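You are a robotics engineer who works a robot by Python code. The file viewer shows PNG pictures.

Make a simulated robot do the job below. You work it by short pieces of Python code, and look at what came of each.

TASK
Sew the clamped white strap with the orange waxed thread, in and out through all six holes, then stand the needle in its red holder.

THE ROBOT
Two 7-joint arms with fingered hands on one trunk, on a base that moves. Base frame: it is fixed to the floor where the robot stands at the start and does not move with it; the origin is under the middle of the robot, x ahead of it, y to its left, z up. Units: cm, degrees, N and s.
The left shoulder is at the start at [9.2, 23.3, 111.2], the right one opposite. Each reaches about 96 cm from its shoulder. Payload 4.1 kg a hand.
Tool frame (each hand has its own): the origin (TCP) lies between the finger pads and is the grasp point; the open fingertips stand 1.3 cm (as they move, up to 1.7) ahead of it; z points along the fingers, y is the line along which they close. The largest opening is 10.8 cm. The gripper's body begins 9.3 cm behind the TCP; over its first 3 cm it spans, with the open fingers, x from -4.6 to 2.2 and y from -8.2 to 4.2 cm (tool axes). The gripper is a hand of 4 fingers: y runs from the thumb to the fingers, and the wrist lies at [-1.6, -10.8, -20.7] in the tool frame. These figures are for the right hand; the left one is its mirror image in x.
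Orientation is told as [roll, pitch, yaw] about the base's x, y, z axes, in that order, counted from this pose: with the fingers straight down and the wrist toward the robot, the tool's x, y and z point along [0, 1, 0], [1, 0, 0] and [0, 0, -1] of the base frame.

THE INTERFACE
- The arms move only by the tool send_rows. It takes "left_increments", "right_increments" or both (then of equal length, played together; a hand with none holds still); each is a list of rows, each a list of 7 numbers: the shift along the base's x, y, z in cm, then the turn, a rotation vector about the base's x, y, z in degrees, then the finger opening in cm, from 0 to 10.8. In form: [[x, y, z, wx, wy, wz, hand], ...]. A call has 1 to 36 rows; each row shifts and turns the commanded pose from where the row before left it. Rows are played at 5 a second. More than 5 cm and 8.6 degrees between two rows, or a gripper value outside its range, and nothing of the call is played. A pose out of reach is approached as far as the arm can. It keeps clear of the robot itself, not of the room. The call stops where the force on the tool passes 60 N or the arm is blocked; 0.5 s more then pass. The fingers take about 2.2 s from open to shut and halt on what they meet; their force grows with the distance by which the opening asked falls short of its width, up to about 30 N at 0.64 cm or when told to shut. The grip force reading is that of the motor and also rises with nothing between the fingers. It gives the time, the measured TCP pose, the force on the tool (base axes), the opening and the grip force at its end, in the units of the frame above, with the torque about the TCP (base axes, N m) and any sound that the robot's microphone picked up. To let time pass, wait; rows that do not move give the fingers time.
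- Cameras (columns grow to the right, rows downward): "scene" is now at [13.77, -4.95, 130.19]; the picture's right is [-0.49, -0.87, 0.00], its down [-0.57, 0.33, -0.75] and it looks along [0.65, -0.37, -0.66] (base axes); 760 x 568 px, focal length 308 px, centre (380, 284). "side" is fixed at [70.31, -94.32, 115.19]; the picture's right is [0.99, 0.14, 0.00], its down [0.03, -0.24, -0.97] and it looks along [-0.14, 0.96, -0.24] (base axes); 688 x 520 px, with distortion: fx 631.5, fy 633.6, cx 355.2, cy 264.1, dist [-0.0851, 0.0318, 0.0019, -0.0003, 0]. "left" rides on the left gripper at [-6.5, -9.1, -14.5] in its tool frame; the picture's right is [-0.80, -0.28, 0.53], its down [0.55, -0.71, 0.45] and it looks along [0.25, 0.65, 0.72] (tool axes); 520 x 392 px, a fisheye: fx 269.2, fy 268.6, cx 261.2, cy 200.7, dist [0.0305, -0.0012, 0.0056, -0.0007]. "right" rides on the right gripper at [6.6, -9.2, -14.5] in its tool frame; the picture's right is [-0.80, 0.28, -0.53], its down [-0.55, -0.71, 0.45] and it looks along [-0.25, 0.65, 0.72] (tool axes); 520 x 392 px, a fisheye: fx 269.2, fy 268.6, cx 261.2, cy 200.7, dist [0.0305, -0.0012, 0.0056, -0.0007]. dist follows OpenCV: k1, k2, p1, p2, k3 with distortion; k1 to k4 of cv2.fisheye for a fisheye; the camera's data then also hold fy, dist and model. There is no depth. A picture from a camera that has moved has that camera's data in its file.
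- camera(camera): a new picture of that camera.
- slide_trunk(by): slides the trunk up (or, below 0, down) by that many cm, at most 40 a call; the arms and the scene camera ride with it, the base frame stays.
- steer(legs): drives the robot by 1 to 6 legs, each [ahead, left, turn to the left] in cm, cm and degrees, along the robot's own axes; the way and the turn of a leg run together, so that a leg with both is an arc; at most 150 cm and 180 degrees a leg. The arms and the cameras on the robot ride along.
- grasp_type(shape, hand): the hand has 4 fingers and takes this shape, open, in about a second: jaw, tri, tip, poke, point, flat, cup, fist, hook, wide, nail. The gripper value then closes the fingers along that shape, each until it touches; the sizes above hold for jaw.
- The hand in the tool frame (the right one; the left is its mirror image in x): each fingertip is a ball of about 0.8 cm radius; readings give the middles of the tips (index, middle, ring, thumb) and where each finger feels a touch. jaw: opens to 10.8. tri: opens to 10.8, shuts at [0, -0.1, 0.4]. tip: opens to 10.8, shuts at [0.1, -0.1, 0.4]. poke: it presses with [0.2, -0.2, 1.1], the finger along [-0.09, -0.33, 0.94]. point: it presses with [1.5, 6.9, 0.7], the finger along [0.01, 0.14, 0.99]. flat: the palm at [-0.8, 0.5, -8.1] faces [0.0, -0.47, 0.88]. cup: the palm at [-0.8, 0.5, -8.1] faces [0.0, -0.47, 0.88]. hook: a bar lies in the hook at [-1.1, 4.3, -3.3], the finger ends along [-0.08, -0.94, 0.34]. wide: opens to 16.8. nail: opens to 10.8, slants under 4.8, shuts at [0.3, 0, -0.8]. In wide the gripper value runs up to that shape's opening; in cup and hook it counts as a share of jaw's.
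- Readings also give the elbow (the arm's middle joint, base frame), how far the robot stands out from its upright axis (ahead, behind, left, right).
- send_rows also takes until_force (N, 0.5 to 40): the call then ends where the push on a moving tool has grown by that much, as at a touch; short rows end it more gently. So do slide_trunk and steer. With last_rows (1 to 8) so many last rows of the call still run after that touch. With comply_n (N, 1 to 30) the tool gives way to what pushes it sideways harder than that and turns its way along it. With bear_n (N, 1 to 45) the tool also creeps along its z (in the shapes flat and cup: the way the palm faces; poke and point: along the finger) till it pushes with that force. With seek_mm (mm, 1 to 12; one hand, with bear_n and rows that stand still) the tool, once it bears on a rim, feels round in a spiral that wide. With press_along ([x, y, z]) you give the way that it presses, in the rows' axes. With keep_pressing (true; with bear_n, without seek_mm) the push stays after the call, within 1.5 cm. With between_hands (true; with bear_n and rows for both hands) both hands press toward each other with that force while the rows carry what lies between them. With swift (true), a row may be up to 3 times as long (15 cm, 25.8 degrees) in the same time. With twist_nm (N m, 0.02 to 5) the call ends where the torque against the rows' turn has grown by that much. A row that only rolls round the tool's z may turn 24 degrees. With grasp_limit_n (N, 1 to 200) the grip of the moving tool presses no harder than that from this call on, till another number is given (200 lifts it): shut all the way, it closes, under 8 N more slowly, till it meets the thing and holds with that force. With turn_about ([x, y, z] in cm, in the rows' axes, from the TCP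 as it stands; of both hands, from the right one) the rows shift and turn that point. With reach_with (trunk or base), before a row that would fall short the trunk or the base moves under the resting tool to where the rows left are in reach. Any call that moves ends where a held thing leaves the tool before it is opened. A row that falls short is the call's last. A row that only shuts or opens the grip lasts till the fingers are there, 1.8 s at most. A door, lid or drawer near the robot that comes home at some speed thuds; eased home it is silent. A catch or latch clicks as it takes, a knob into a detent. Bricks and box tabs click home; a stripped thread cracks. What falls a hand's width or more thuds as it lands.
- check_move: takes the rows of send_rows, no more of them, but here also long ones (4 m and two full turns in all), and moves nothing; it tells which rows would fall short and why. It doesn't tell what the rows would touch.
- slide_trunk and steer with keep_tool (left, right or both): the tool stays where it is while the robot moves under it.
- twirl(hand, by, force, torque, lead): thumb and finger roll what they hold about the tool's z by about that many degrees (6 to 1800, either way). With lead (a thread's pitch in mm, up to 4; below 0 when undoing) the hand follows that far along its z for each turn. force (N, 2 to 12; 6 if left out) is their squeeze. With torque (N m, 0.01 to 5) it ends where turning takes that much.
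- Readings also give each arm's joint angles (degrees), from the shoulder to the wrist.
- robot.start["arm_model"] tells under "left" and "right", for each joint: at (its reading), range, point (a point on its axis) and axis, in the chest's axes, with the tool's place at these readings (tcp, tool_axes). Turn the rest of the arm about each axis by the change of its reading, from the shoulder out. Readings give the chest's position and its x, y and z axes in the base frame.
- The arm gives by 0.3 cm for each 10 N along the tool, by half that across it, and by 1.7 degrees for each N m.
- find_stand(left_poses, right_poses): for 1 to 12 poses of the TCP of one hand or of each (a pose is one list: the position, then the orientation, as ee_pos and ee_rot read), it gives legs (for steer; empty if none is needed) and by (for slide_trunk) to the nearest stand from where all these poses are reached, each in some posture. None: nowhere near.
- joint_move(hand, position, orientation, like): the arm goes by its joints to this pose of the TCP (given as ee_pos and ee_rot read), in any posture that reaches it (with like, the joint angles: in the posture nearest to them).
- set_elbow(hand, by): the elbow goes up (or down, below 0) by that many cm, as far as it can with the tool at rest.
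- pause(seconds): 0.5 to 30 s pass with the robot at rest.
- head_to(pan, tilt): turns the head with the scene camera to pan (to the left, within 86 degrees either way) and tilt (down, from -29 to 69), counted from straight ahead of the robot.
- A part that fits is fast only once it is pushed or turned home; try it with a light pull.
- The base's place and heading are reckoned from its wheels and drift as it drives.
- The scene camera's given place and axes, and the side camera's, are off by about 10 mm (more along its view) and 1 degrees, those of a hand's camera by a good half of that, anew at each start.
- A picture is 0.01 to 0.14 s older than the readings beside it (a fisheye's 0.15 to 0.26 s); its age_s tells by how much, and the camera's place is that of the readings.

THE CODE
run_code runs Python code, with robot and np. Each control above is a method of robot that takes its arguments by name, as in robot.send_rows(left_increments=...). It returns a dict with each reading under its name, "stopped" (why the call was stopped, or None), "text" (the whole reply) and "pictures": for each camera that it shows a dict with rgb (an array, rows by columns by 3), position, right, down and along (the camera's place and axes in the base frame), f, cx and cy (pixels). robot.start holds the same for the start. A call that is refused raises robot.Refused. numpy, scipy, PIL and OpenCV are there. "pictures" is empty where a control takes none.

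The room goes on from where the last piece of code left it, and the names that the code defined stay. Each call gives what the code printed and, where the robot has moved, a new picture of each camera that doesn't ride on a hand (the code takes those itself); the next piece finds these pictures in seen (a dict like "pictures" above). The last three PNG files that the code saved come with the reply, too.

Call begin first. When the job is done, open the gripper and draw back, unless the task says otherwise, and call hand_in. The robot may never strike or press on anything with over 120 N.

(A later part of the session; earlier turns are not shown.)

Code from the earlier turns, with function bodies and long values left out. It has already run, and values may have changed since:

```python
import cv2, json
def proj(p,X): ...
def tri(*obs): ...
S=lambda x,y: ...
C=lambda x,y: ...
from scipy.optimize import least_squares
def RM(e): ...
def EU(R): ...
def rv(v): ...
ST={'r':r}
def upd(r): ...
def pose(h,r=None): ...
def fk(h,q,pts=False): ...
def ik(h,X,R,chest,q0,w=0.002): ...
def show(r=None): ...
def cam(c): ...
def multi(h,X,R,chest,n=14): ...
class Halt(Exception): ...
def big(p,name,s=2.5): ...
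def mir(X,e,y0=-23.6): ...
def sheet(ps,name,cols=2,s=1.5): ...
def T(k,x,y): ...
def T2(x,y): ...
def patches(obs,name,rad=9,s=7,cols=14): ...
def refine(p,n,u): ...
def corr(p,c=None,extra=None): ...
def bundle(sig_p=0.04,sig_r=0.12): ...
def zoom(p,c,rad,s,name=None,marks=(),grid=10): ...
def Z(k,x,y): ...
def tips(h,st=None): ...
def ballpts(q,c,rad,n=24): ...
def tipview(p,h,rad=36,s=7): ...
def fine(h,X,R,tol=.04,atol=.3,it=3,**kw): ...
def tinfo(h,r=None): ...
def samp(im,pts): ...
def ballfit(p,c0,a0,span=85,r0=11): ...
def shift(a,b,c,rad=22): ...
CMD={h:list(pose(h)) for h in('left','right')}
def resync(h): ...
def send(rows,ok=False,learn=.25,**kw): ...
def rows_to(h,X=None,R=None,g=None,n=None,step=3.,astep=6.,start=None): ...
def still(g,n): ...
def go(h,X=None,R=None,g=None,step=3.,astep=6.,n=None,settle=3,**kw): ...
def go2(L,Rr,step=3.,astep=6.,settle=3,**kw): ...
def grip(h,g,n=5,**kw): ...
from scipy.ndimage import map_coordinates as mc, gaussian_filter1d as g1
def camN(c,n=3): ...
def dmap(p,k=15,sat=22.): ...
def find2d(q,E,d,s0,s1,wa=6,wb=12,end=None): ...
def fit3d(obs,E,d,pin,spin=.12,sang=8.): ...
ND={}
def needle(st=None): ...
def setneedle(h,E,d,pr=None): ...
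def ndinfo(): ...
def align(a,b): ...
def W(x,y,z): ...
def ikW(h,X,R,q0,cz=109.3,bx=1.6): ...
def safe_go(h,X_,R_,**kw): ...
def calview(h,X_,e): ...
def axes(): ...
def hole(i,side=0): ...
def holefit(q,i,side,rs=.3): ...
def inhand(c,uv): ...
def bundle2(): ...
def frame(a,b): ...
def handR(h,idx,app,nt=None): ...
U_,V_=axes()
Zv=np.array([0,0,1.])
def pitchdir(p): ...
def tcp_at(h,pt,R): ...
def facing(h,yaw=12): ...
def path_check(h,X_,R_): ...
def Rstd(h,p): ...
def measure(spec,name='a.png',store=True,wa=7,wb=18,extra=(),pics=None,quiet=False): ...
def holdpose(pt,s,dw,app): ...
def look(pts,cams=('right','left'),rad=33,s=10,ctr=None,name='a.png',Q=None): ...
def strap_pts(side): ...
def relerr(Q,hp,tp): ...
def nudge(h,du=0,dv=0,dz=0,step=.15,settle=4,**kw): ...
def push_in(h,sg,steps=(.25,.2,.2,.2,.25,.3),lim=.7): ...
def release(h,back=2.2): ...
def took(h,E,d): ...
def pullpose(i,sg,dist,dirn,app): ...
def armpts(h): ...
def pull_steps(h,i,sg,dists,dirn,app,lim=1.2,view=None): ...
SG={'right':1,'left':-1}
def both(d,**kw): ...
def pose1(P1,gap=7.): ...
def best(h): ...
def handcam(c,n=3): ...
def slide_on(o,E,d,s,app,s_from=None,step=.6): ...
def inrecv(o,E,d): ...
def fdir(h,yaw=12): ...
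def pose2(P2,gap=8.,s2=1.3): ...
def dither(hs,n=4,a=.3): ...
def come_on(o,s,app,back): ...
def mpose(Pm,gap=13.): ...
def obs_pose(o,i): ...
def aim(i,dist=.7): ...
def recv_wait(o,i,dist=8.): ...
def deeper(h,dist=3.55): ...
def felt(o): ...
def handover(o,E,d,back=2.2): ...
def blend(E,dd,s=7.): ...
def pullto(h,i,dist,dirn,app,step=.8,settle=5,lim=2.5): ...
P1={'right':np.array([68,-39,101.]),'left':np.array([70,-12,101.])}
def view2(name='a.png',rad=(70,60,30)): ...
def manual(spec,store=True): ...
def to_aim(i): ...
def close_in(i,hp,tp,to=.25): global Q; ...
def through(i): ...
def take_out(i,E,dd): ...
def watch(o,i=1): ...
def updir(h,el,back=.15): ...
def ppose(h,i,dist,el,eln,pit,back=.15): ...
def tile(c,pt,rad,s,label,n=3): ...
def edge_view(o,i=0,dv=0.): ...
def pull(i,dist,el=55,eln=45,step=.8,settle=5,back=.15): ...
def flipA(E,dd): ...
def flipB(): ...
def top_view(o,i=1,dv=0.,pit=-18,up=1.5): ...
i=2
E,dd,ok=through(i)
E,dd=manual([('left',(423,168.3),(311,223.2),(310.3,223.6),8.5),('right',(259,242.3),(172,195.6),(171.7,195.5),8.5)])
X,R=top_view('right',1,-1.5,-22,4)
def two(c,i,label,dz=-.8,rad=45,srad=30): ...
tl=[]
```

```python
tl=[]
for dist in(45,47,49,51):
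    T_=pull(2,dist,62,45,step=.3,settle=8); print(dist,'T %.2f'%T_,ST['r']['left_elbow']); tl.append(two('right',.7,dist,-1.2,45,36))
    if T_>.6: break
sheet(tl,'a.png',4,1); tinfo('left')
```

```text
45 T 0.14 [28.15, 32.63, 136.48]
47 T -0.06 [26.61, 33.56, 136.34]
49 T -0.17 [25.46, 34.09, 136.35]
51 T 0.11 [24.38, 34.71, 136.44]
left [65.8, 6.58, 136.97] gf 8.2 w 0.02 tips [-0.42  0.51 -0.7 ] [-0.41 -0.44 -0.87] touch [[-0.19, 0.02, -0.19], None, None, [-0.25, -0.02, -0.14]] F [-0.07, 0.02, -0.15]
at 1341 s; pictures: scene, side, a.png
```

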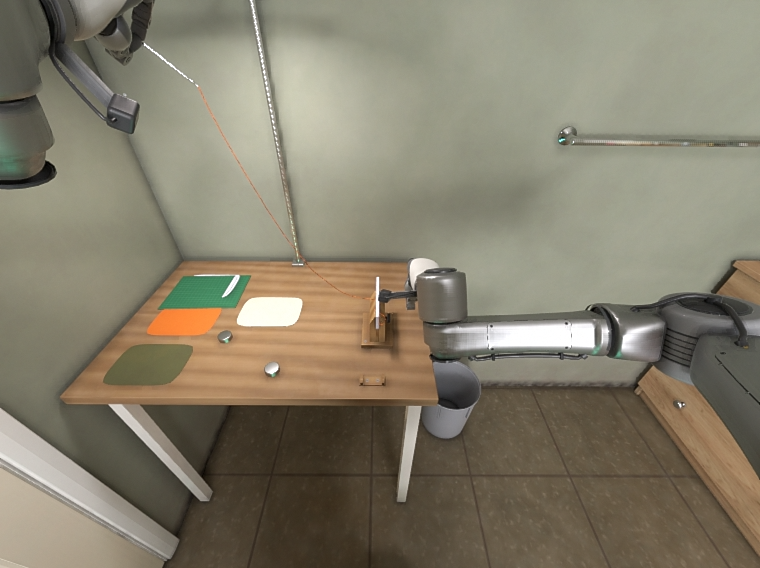

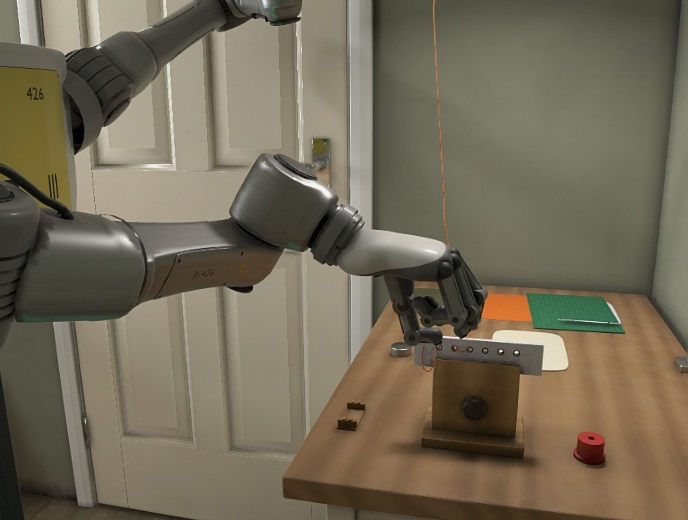

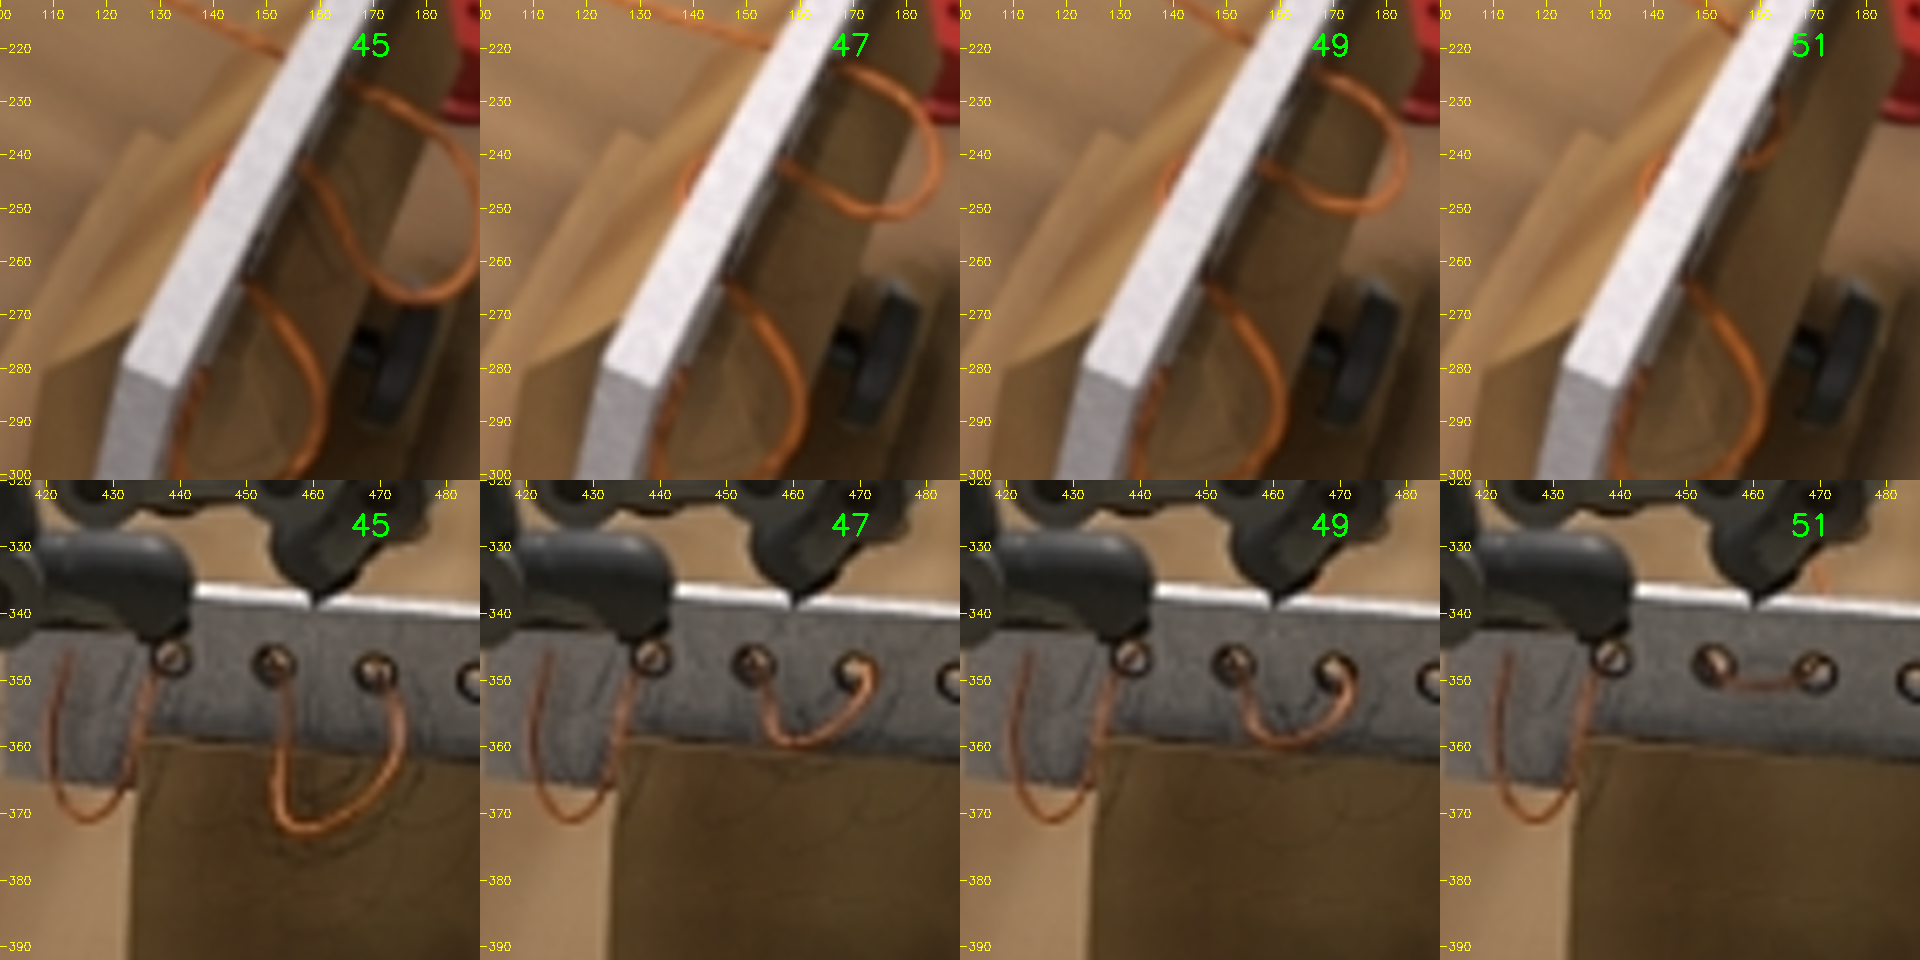

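```python
tl=[]
for dist in(53,53.5,54,54.5):
    T_=pull(2,dist,62,45,step=.2,settle=15); print(dist,'T %.2f'%T_,ST['r']['left_elbow']); tl.append(two('right',.2,dist,-1.2,45,36))
    if T_>.8: break
sheet(tl,'a.png',4,1); tinfo('left')
```

```text
53 T 0.04 [23.29, 34.99, 136.34]
53.5 T -0.01 [23.4, 35.24, 136.42]
54 T 0.17 [23.13, 35.04, 136.44]
54.5 T 0.15 [23.21, 35.0, 136.17]
left [65.28, 8.24, 139.92] gf 8.1 w 0.02 tips [-0.4   0.47 -0.84] [-0.41 -0.44 -0.87] touch [[-0.22, 0.17, -0.13], None, None, [-0.21, -0.02, -0.1]] F [0.09, 0.04, -0.18]
at 1358 s; pictures: scene, side, a.png
```

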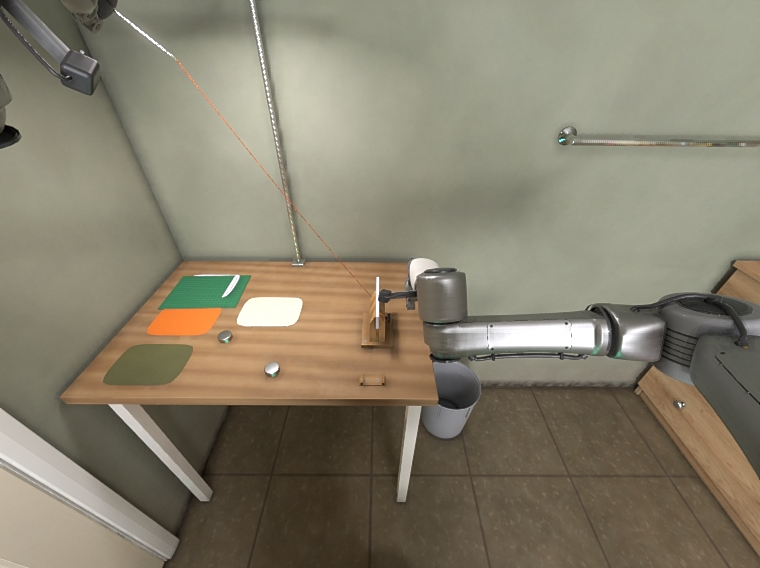

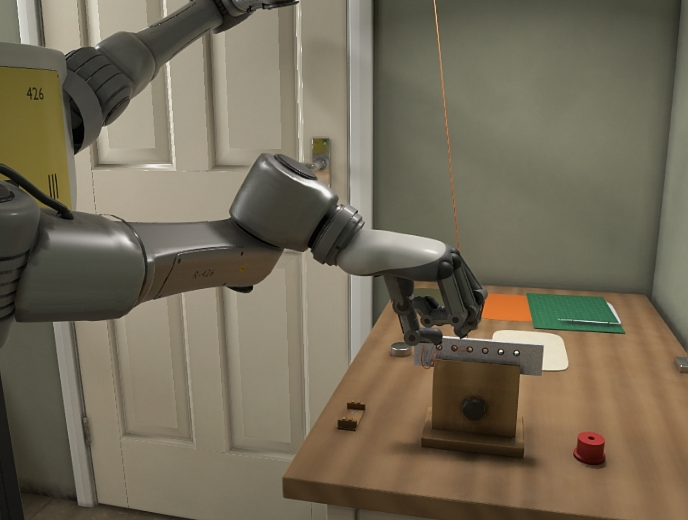

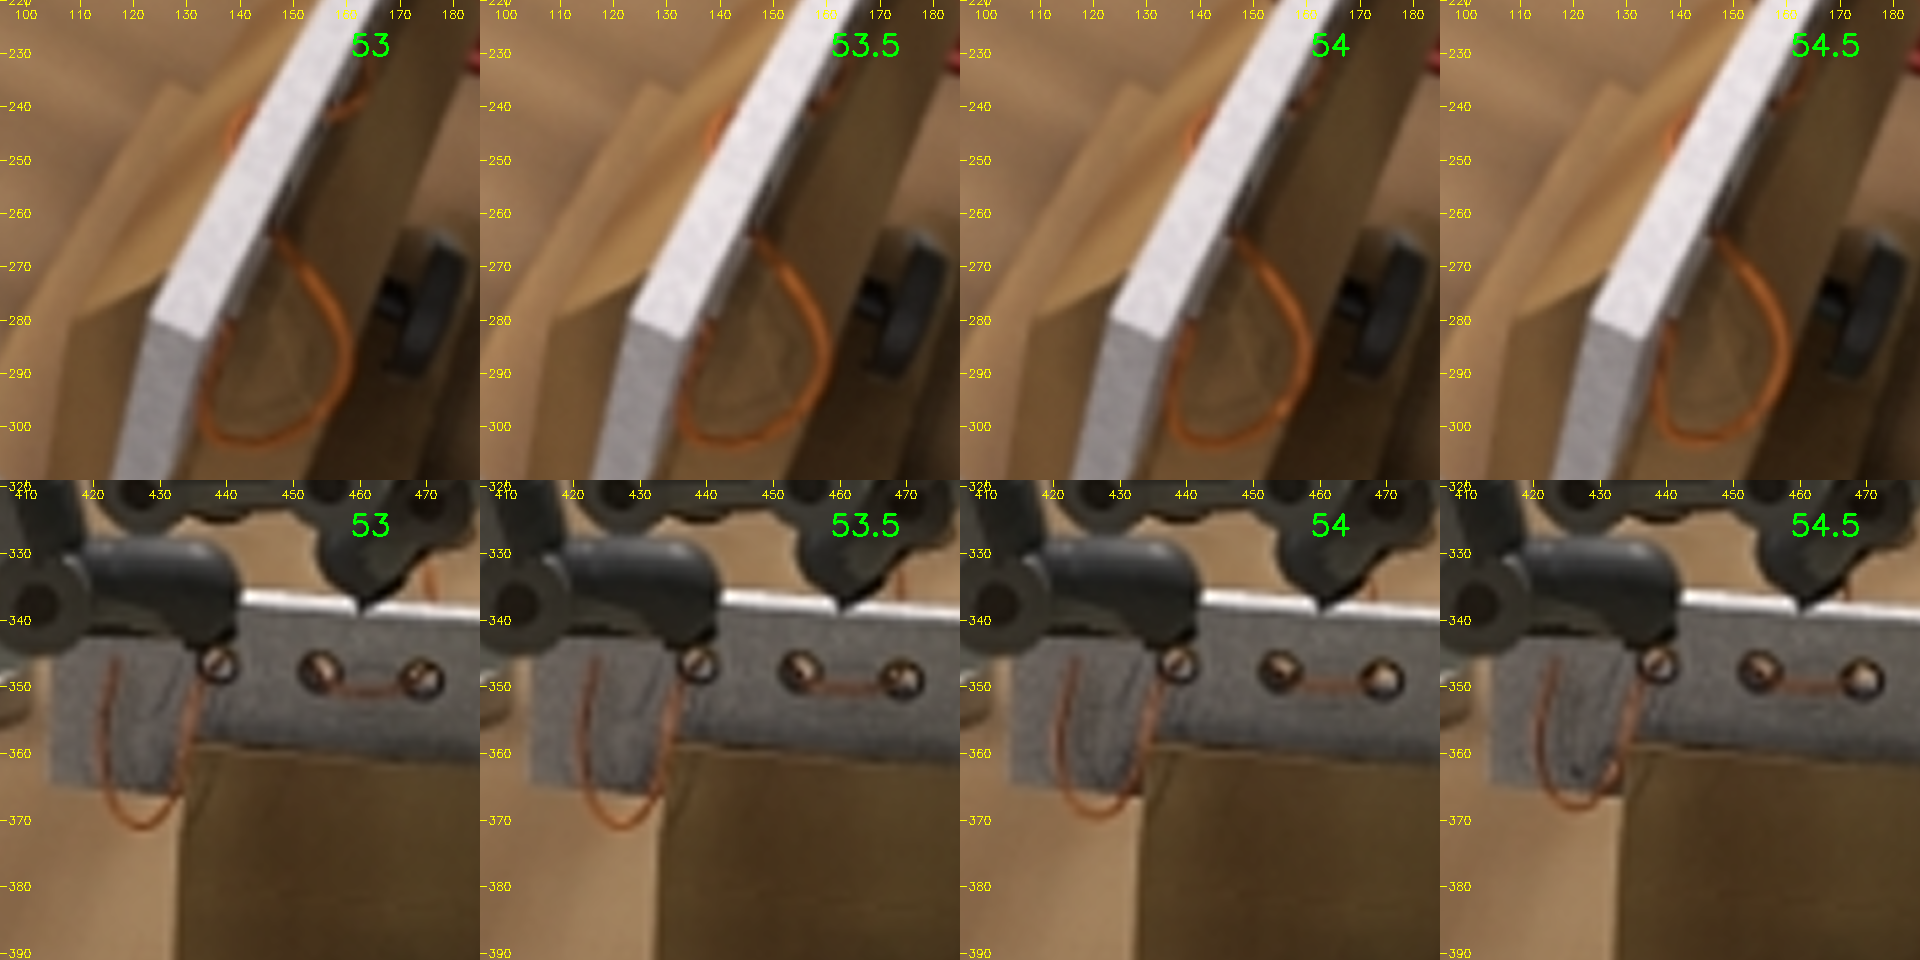

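```python
X,R=top_view('right',0,-3,-8,5.2); path_check('right',X,R); go('right',X,R,step=1,astep=3,settle=4)
tl=[]
for dist in(54.9,55.3,55.7,56.1):
    T_=pull(2,dist,62,45,step=.15,settle=15); print(dist,'T %.2f'%T_,ST['r']['left_elbow']); tl.append(two('right',0,dist,-.6,36,28))
    if T_>.8: break
sheet(tl,'a.png',4,1); tinfo('left')
```

```text
right every row is in reach
54.9 T 0.03 [22.87, 35.07, 136.18]
55.3 T 0.05 [22.78, 35.47, 136.49]
55.7 T 0.17 [22.64, 35.54, 136.33]
56.1 T -0.05 [22.47, 35.38, 136.38]
left [65.07, 8.95, 141.36] gf 8.0 w 0.02 tips [-0.39  0.47 -0.76] [-0.41 -0.44 -0.87] touch [[-0.19, 0.19, -0.22], None, None, [-0.19, 0.03, -0.17]] F [0.02, 0.12, -0.01]
at 1374 s; pictures: scene, side, a.png
```

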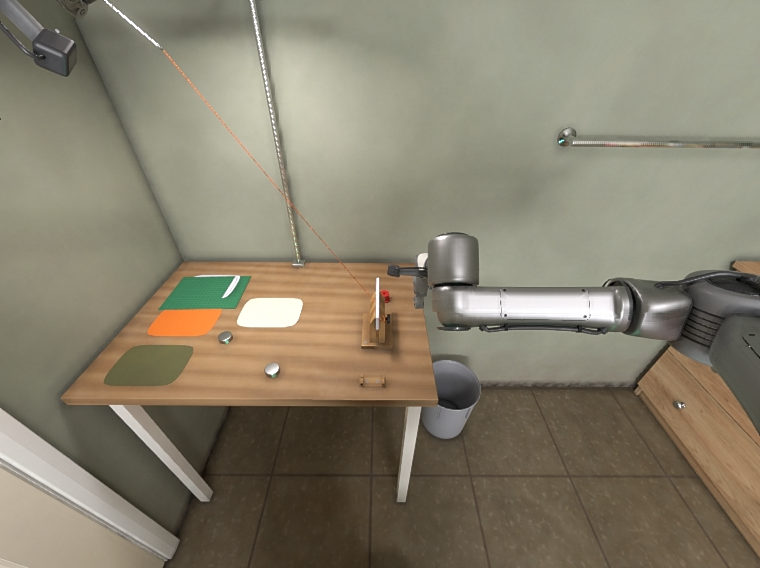

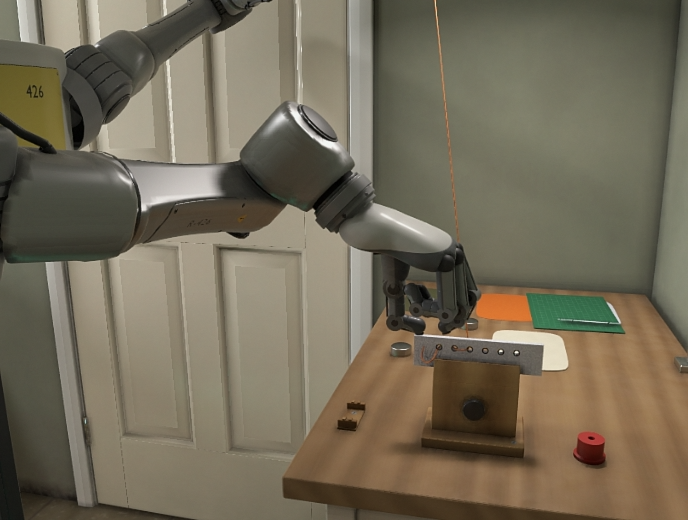

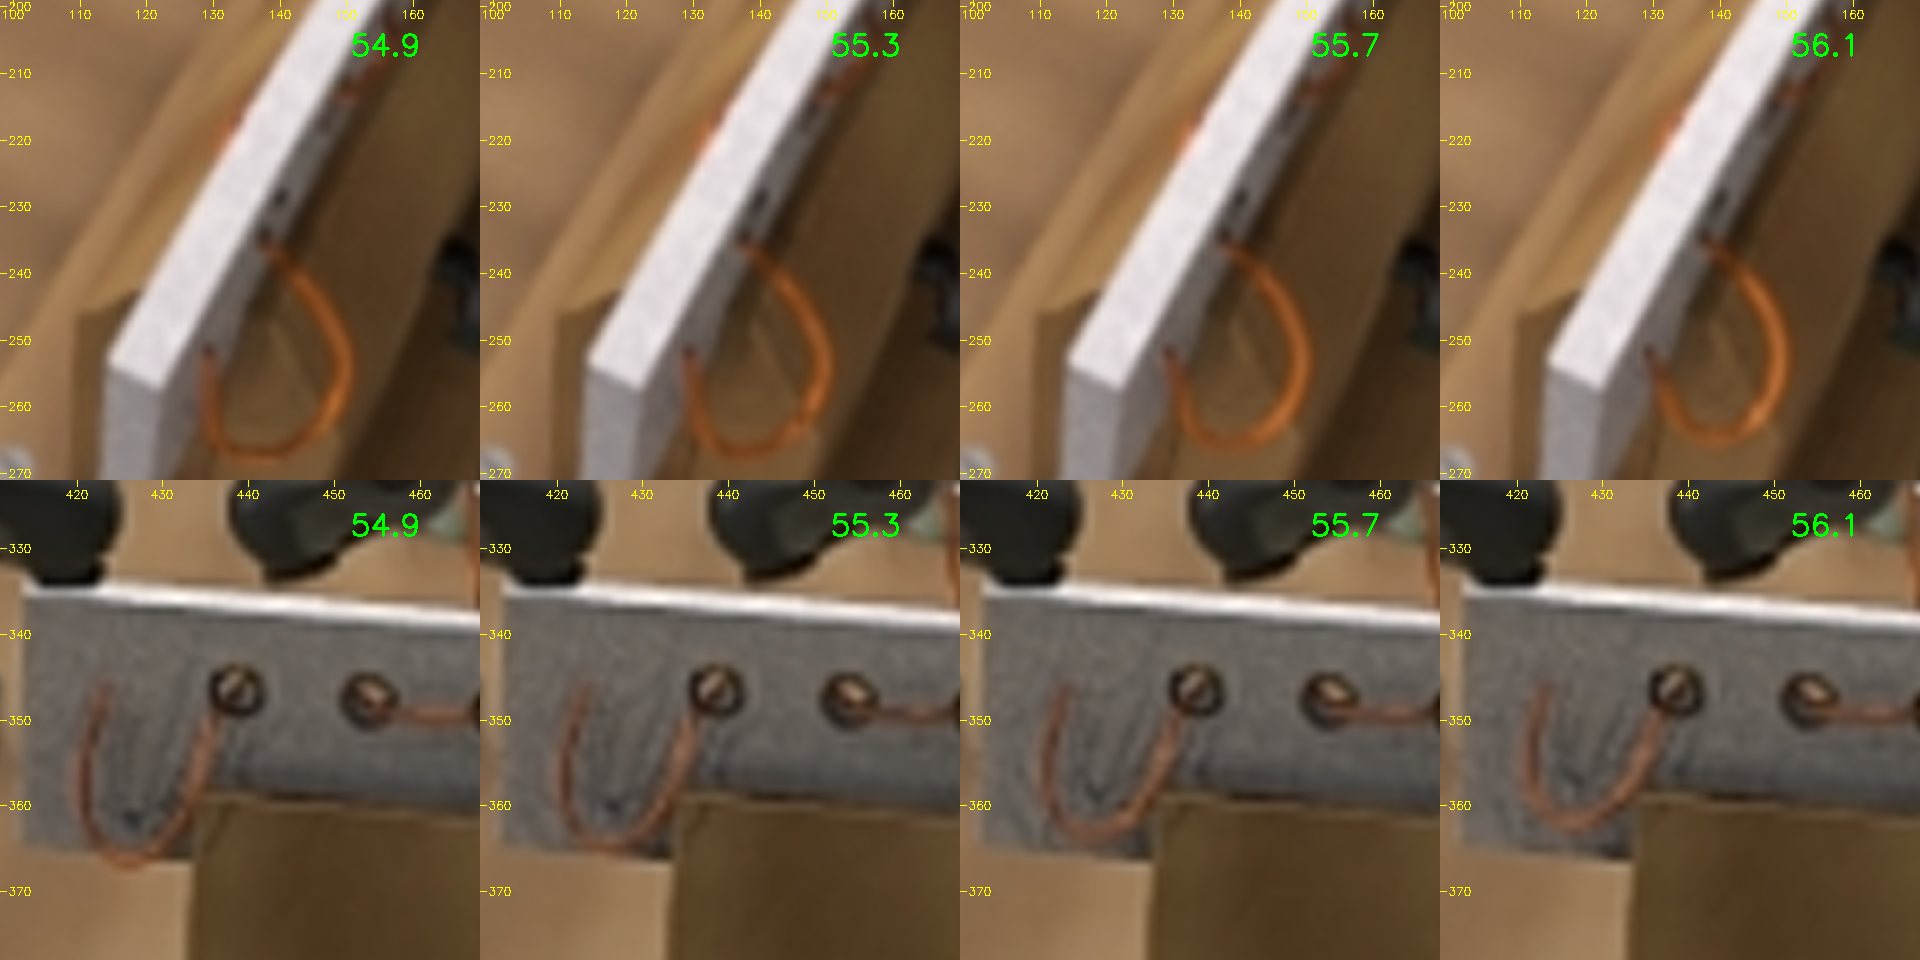

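```python
def sag(i):
    h=ND['h']; q=handcam('scene',3); E,d=needle(); A,B=proj(q,[hole(i,-SG[h]),E]); L=np.linalg.norm(B-A); t=(B-A)/L; n=np.array([-t[1],t[0]])
    if n[1]<0: n=-n
    im=q['rgb'].astype(np.float32); O=im[...,0]-im[...,1]; O=O-cv2.medianBlur(np.clip(O+100,0,255).astype(np.uint8),9).astype(np.float32)+100
    ts=np.linspace(.08,.95,60); os_=np.arange(-14,40,.25); G=A+ts[:,None,None]*(B-A)+os_[None,:,None]*n
    S_=g1(mc(O,[G[...,1],G[...,0]],order=1),2,axis=1); j=S_.argmax(1); o=os_[j]; ok=S_.max(1)>4
    f=least_squares(lambda x:(x[0]+x[1]*ts+4*x[2]*ts*(1-ts)-o)[ok],[np.median(o),0,0],loss='cauchy',f_scale=.7)
    return f.x[2],L
print('sag',sag(2)); tl=[]
for dist in(56.4,56.7):
    T_=pull(2,dist,62,45,step=.15,settle=15); print(dist,'T %.2f'%T_,'sag',sag(2)); tl.append(two('right',0,dist,-.6,30,24))
sheet(tl,'a.png',4,1); tinfo('left')
```

```text
sag (np.float64(1.337902531727041), np.float64(336.35650400651207))
56.4 T 0.39 sag (np.float64(0.27594485413194003), np.float64(339.60974039076586))
56.7 T 0.27 sag (np.float64(0.4762184331498588), np.float64(343.51386590690026))
left [64.81, 9.21, 141.82] gf 8.4 w 0.02 tips [-0.39  0.47 -0.76] [-0.41 -0.44 -0.87] touch [[-0.26, 0.18, -0.21], None, None, [-0.25, 0.01, -0.17]] F [0.06, -0.02, -0.29]
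at 1381 s; pictures: scene, side, a.png
```

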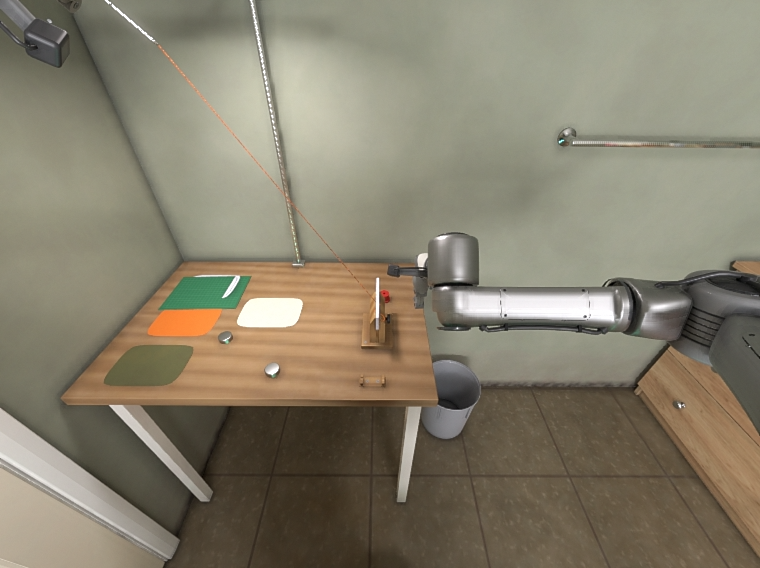

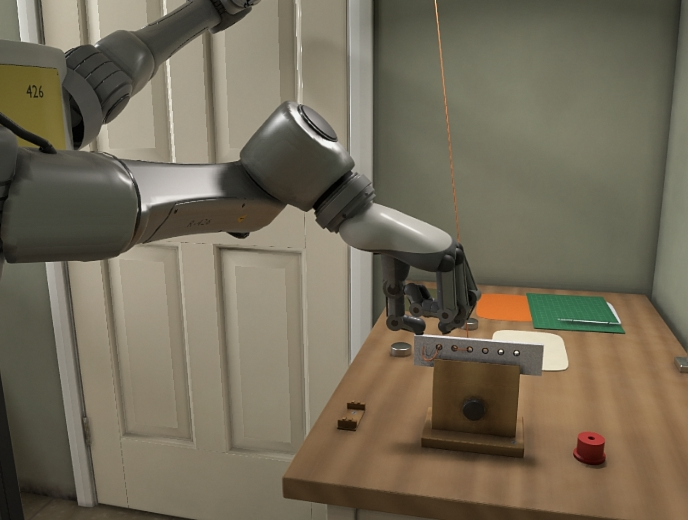

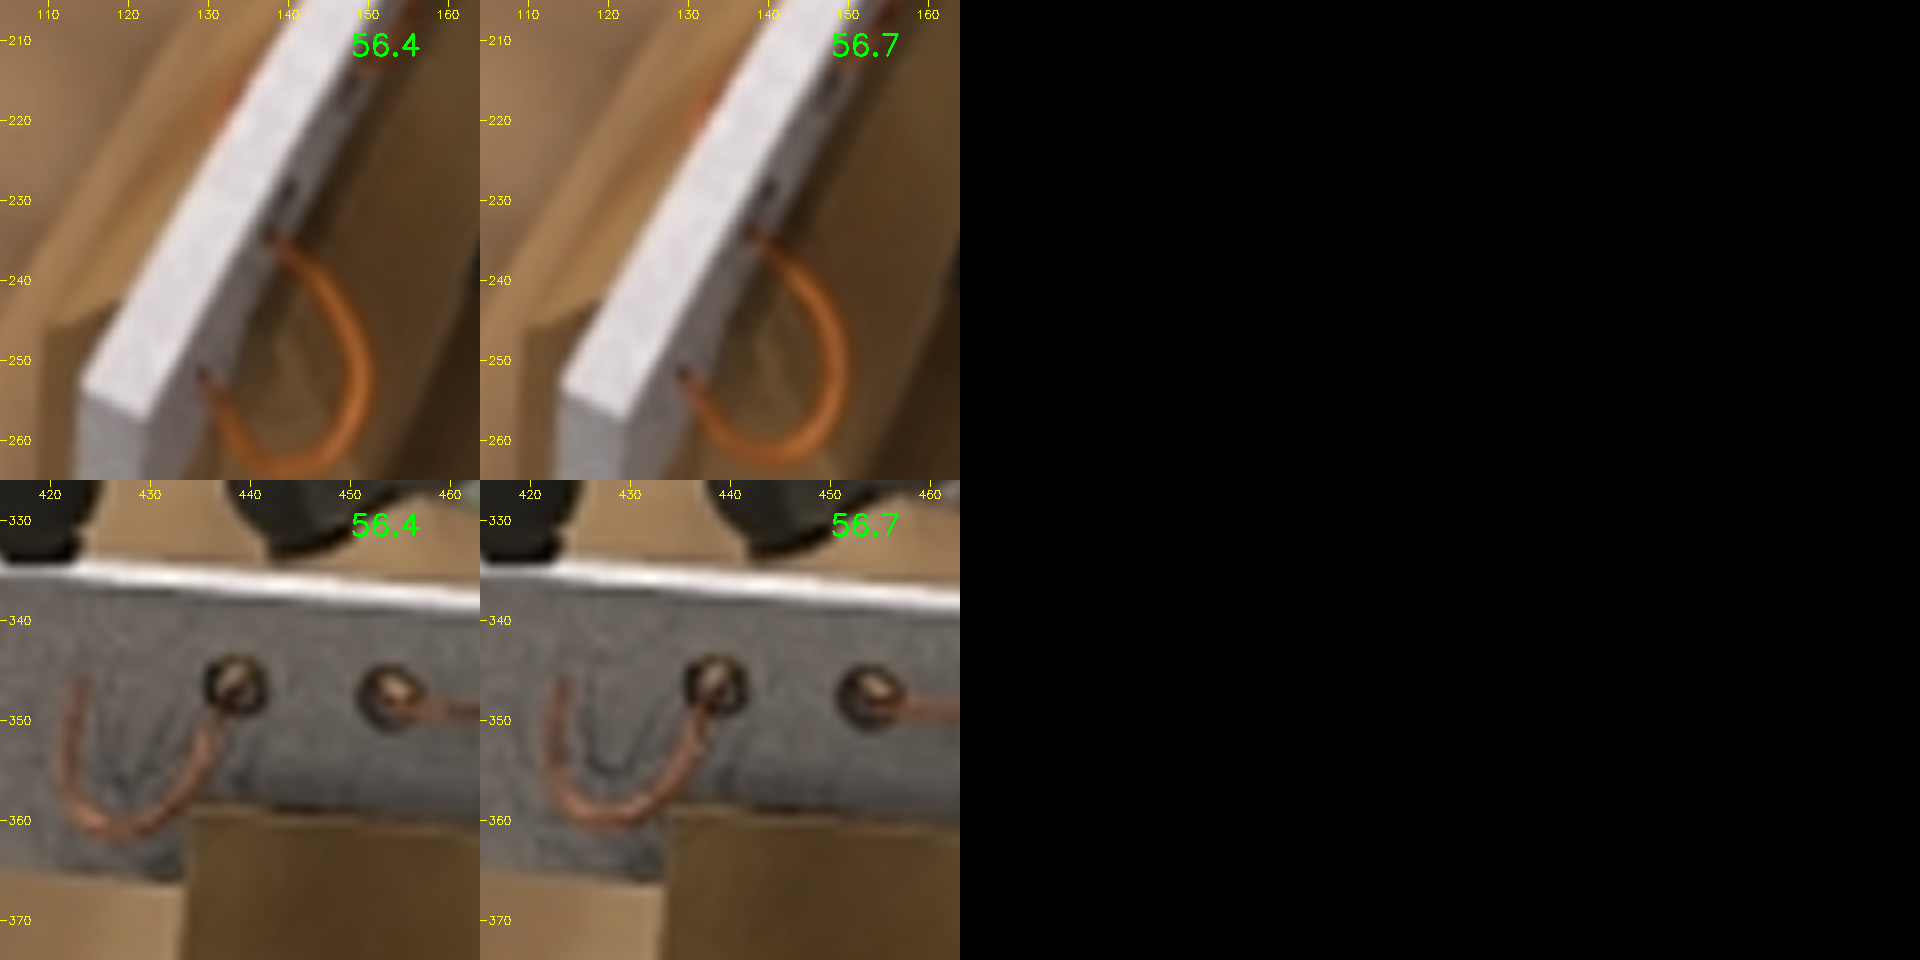

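```python
def loop_apex():
    """mean position of orange pixels of the first loop in the watching camera, as a quick size gauge"""
    q=handcam('right',2); c=proj(q,hole(-.5,-1)-1*V_)[0].astype(int); im=q['rgb'][c[1]-22:c[1]+22,c[0]-18:c[0]+22].astype(float)
    return int(((im[...,0]-im[...,1])>52).sum())
tl=[]; print(loop_apex())
for dist in(56.95,57.2,57.45):
    T_=pull(2,dist,62,45,step=.13,settle=15); s_=sag(2)[0]; print(dist,'T %.2f'%T_,'sag %.2f'%s_,loop_apex()); tl.append(two('right',0,dist,-.6,30,24))
    if T_>.8 or s_>2.5: break
sheet(tl,'a.png',3,1); tinfo('left')
```

```text
93
56.95 T 0.27 sag 0.77 81
57.2 T 0.23 sag 0.30 88
57.45 T 0.19 sag 0.52 78
left [64.98, 9.61, 142.58] gf 7.9 w 0.02 tips [-0.43  0.6  -0.67] [-0.41 -0.44 -0.87] touch [[-0.22, 0.2, -0.17], None, None, [-0.14, -0.02, -0.15]] F [0.1, -0.15, -0.12]
at 1392 s; pictures: scene, side, a.png
```

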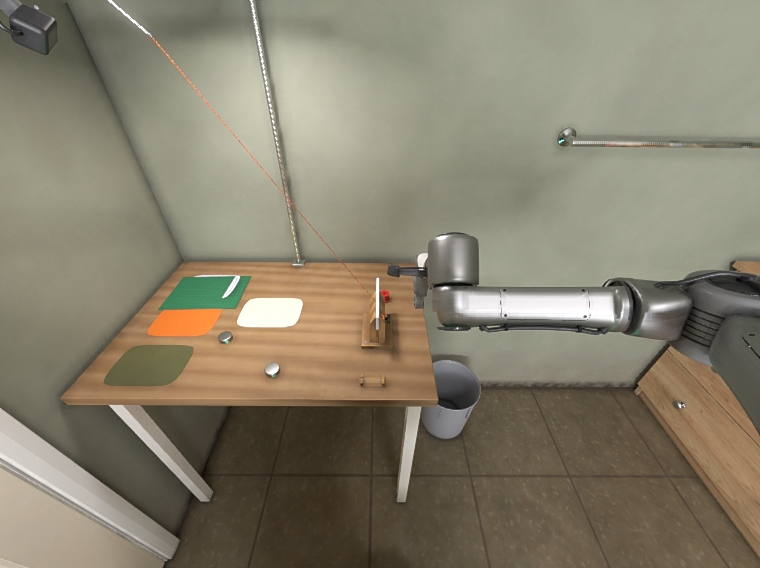

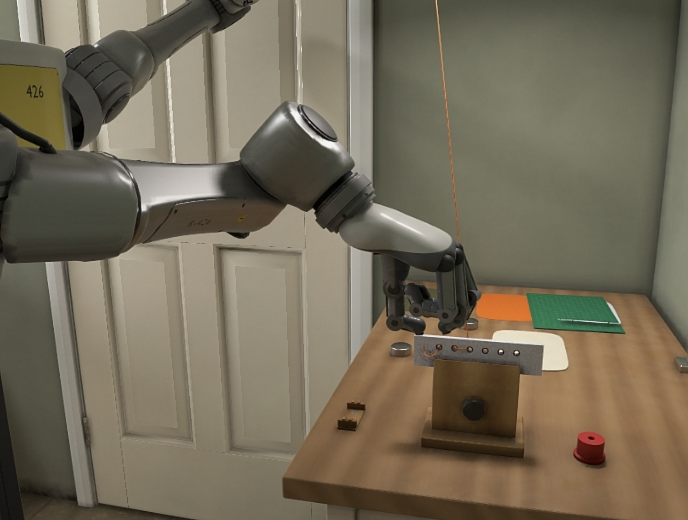

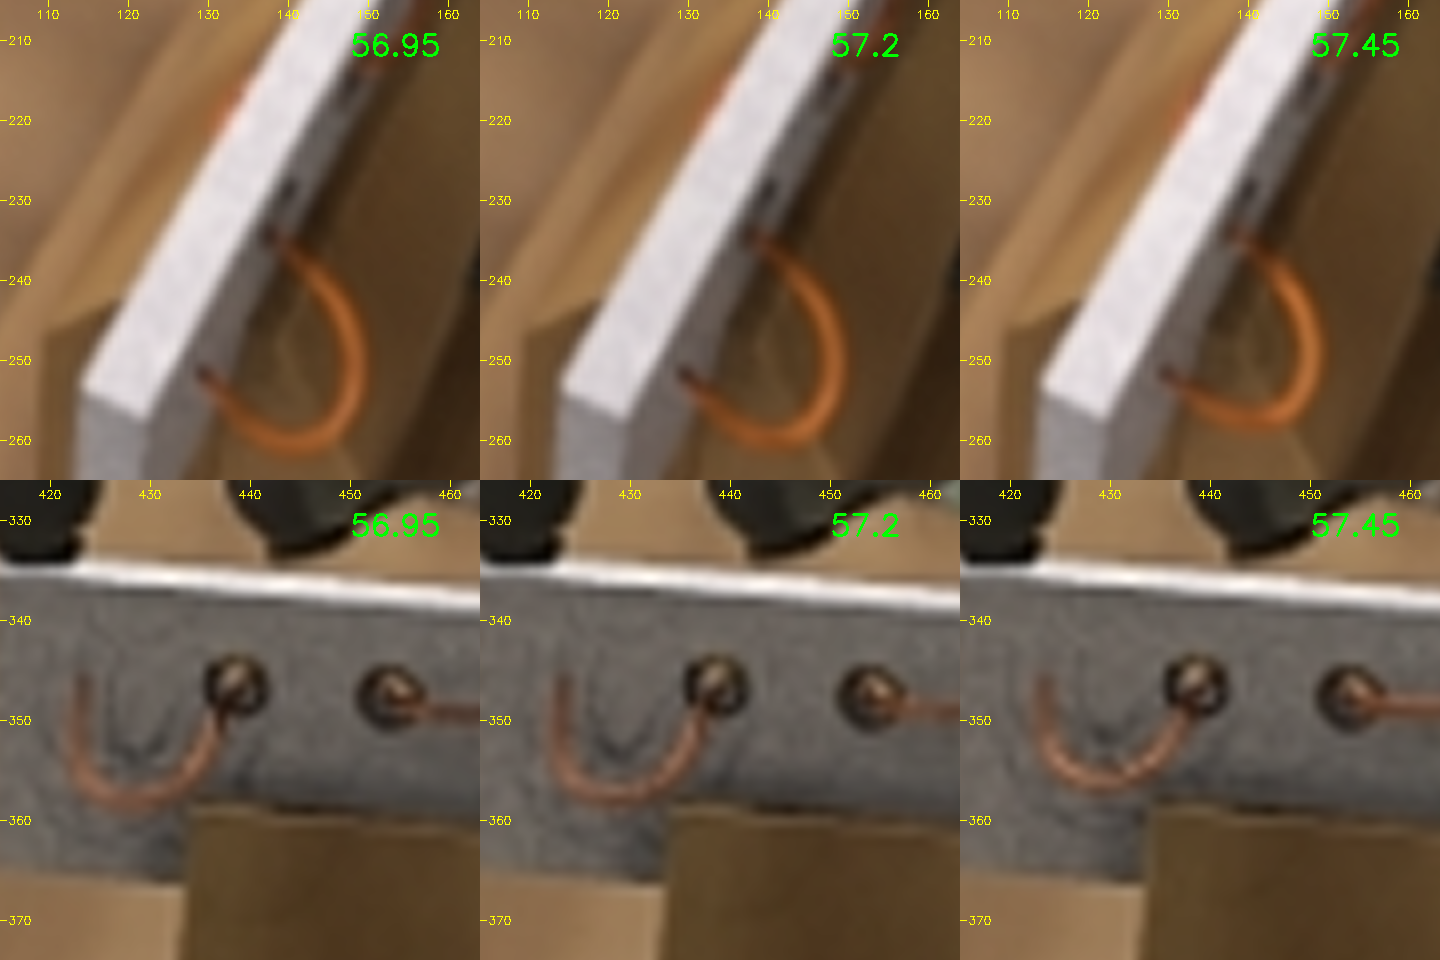

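```python
tl=[]
for dist in(57.7,57.95):
    T_=pull(2,dist,62,45,step=.13,settle=15); s_=sag(2)[0]; print(dist,'T %.2f'%T_,'sag %.2f'%s_,loop_apex()); tl.append(two('right',0,dist,-.6,30,24))
    if T_>.8 or s_>1.8: break
sheet(tl,'a.png',2,1); tinfo('left')
```

```text
57.7 T 0.02 sag 2.45 65
left [64.86, 9.79, 142.74] gf 8.3 w 0.02 tips [-0.43  0.6  -0.67] [-0.41 -0.44 -0.87] touch [[-0.16, 0.21, -0.27], None, None, [-0.18, 0.06, -0.14]] F [0.09, 0.04, -0.03]
at 1396 s; pictures: scene, side, a.png
```

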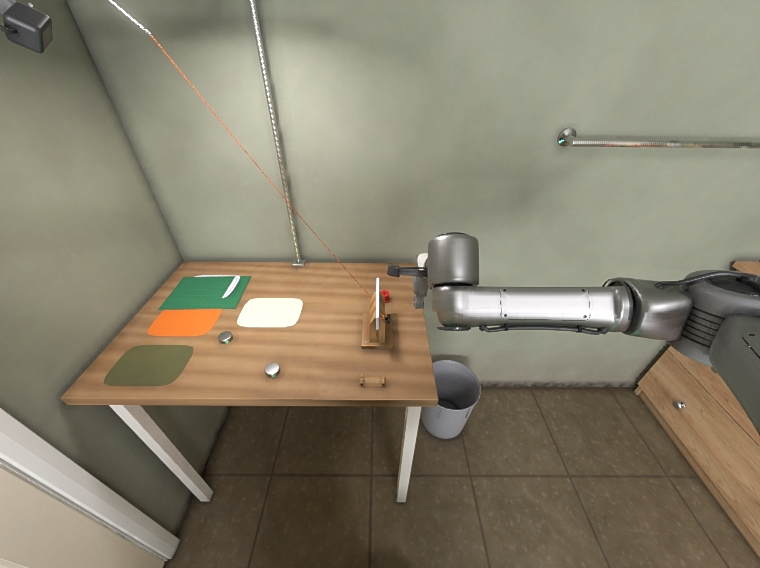

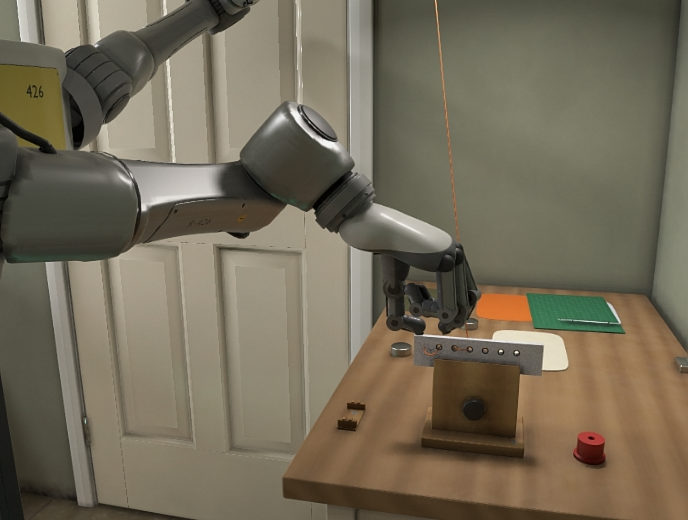

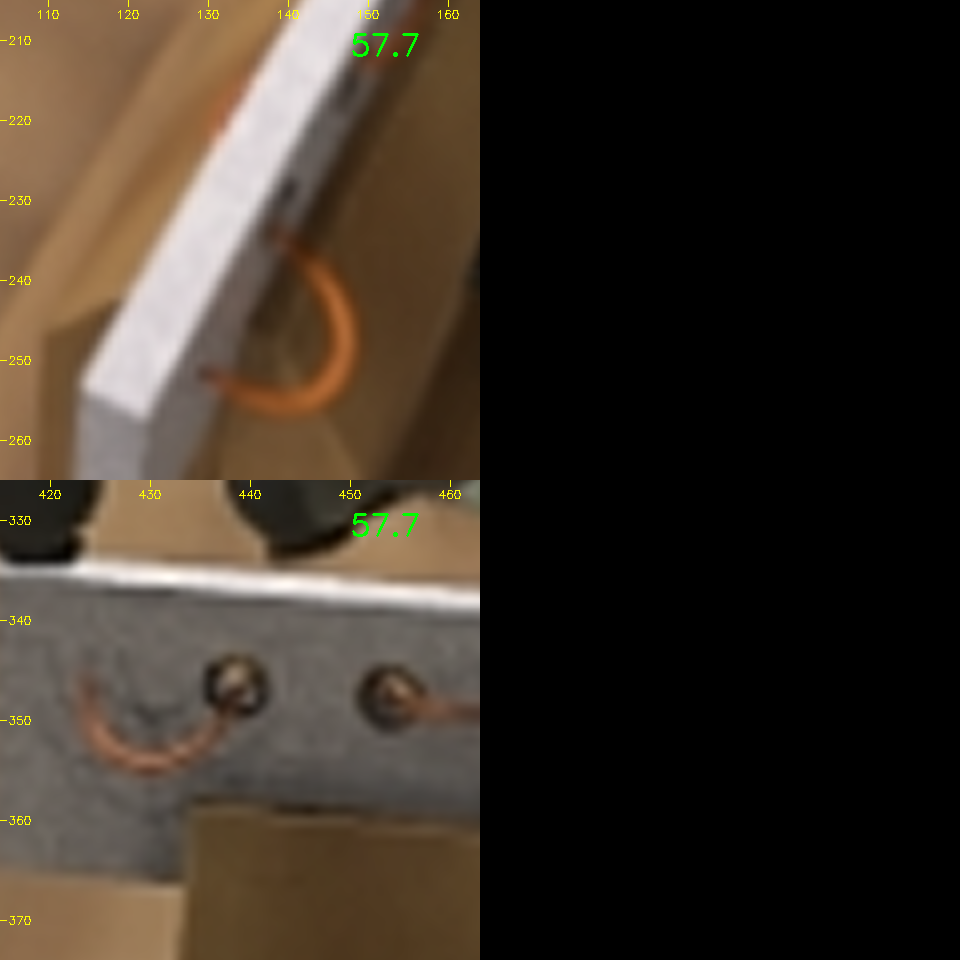

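```python
pull(2,55,62,45,step=.5,settle=5); t0=two('right',0,'55',-.6,30,24)
pull(2,44,60,45,step=1.,settle=0)
X,R=holdpose([73,0,104],7,V_,pitchdir(-50)); path_check('left',X,R); go('left',X,R,step=1.2,astep=3,settle=3); t1=two('right',0,'low',-.6,30,24)
P1['left']=np.array([72,-11.5,101.]); d=pose1(P1['left']); go('left',*d['left'],step=1.2,astep=3,settle=3); upd(robot.pause(seconds=10)); t2=two('right',0,'p1',-.6,30,24)
sheet([t0,t1,t2],'b.png',3,1)
go('right',CMD['right'][0]+[0,0,8],None,step=2,settle=0); path_check('right',*d['right']); go('right',*d['right'],step=1.5,astep=4,settle=5); dither(['left','right'],2); tinfo('left')
E0,d0=needle(); E,dd=measure([('left',5.8,0,'eye'),('right',5.8,0,'eye')],store=False); print('pred',E0,d0,'meas',E,dd); inrecv('left',E,dd)
```

```text
left every row is in reach
right every row is in reach
dither left [ 0.06   0.155 -0.104]
dither right [ 0.013  0.03  -0.039]
left [72.28, -10.98, 100.79] gf 4.8 w 0.02 tips [-0.39  0.66 -0.8 ] [-0.32 -0.41 -1.  ] touch [[-0.2, 0.16, -0.23], None, None, [-0.2, 0.18, -0.42]] F [0.26, 0.05, -0.21]
left score 0.09 [263.49  249.564] [341.193 219.391] [314.032 229.938]
right score 0.62 [131.557 177.865] [209.486 229.268] [206.002 226.97 ]
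res [-2.049  0.512 -1.729 -0.171 -0.364 -0.957  0.765  0.109 13.524 -0.608 -0.149 -3.605]
pred [ 71.471 -18.282 100.918] [ 0.084  0.996 -0.001] meas [ 71.098 -16.622 100.476] [0.216 0.976 0.033]
needle in left frame: s=5.40 [-0.28  -0.15   0.196] want [-0.28 -0.06 -0.35] dir [ 0.979  0.203 -0.01 ]
at 1426 s; pictures: scene, side, b.png, a.png
```

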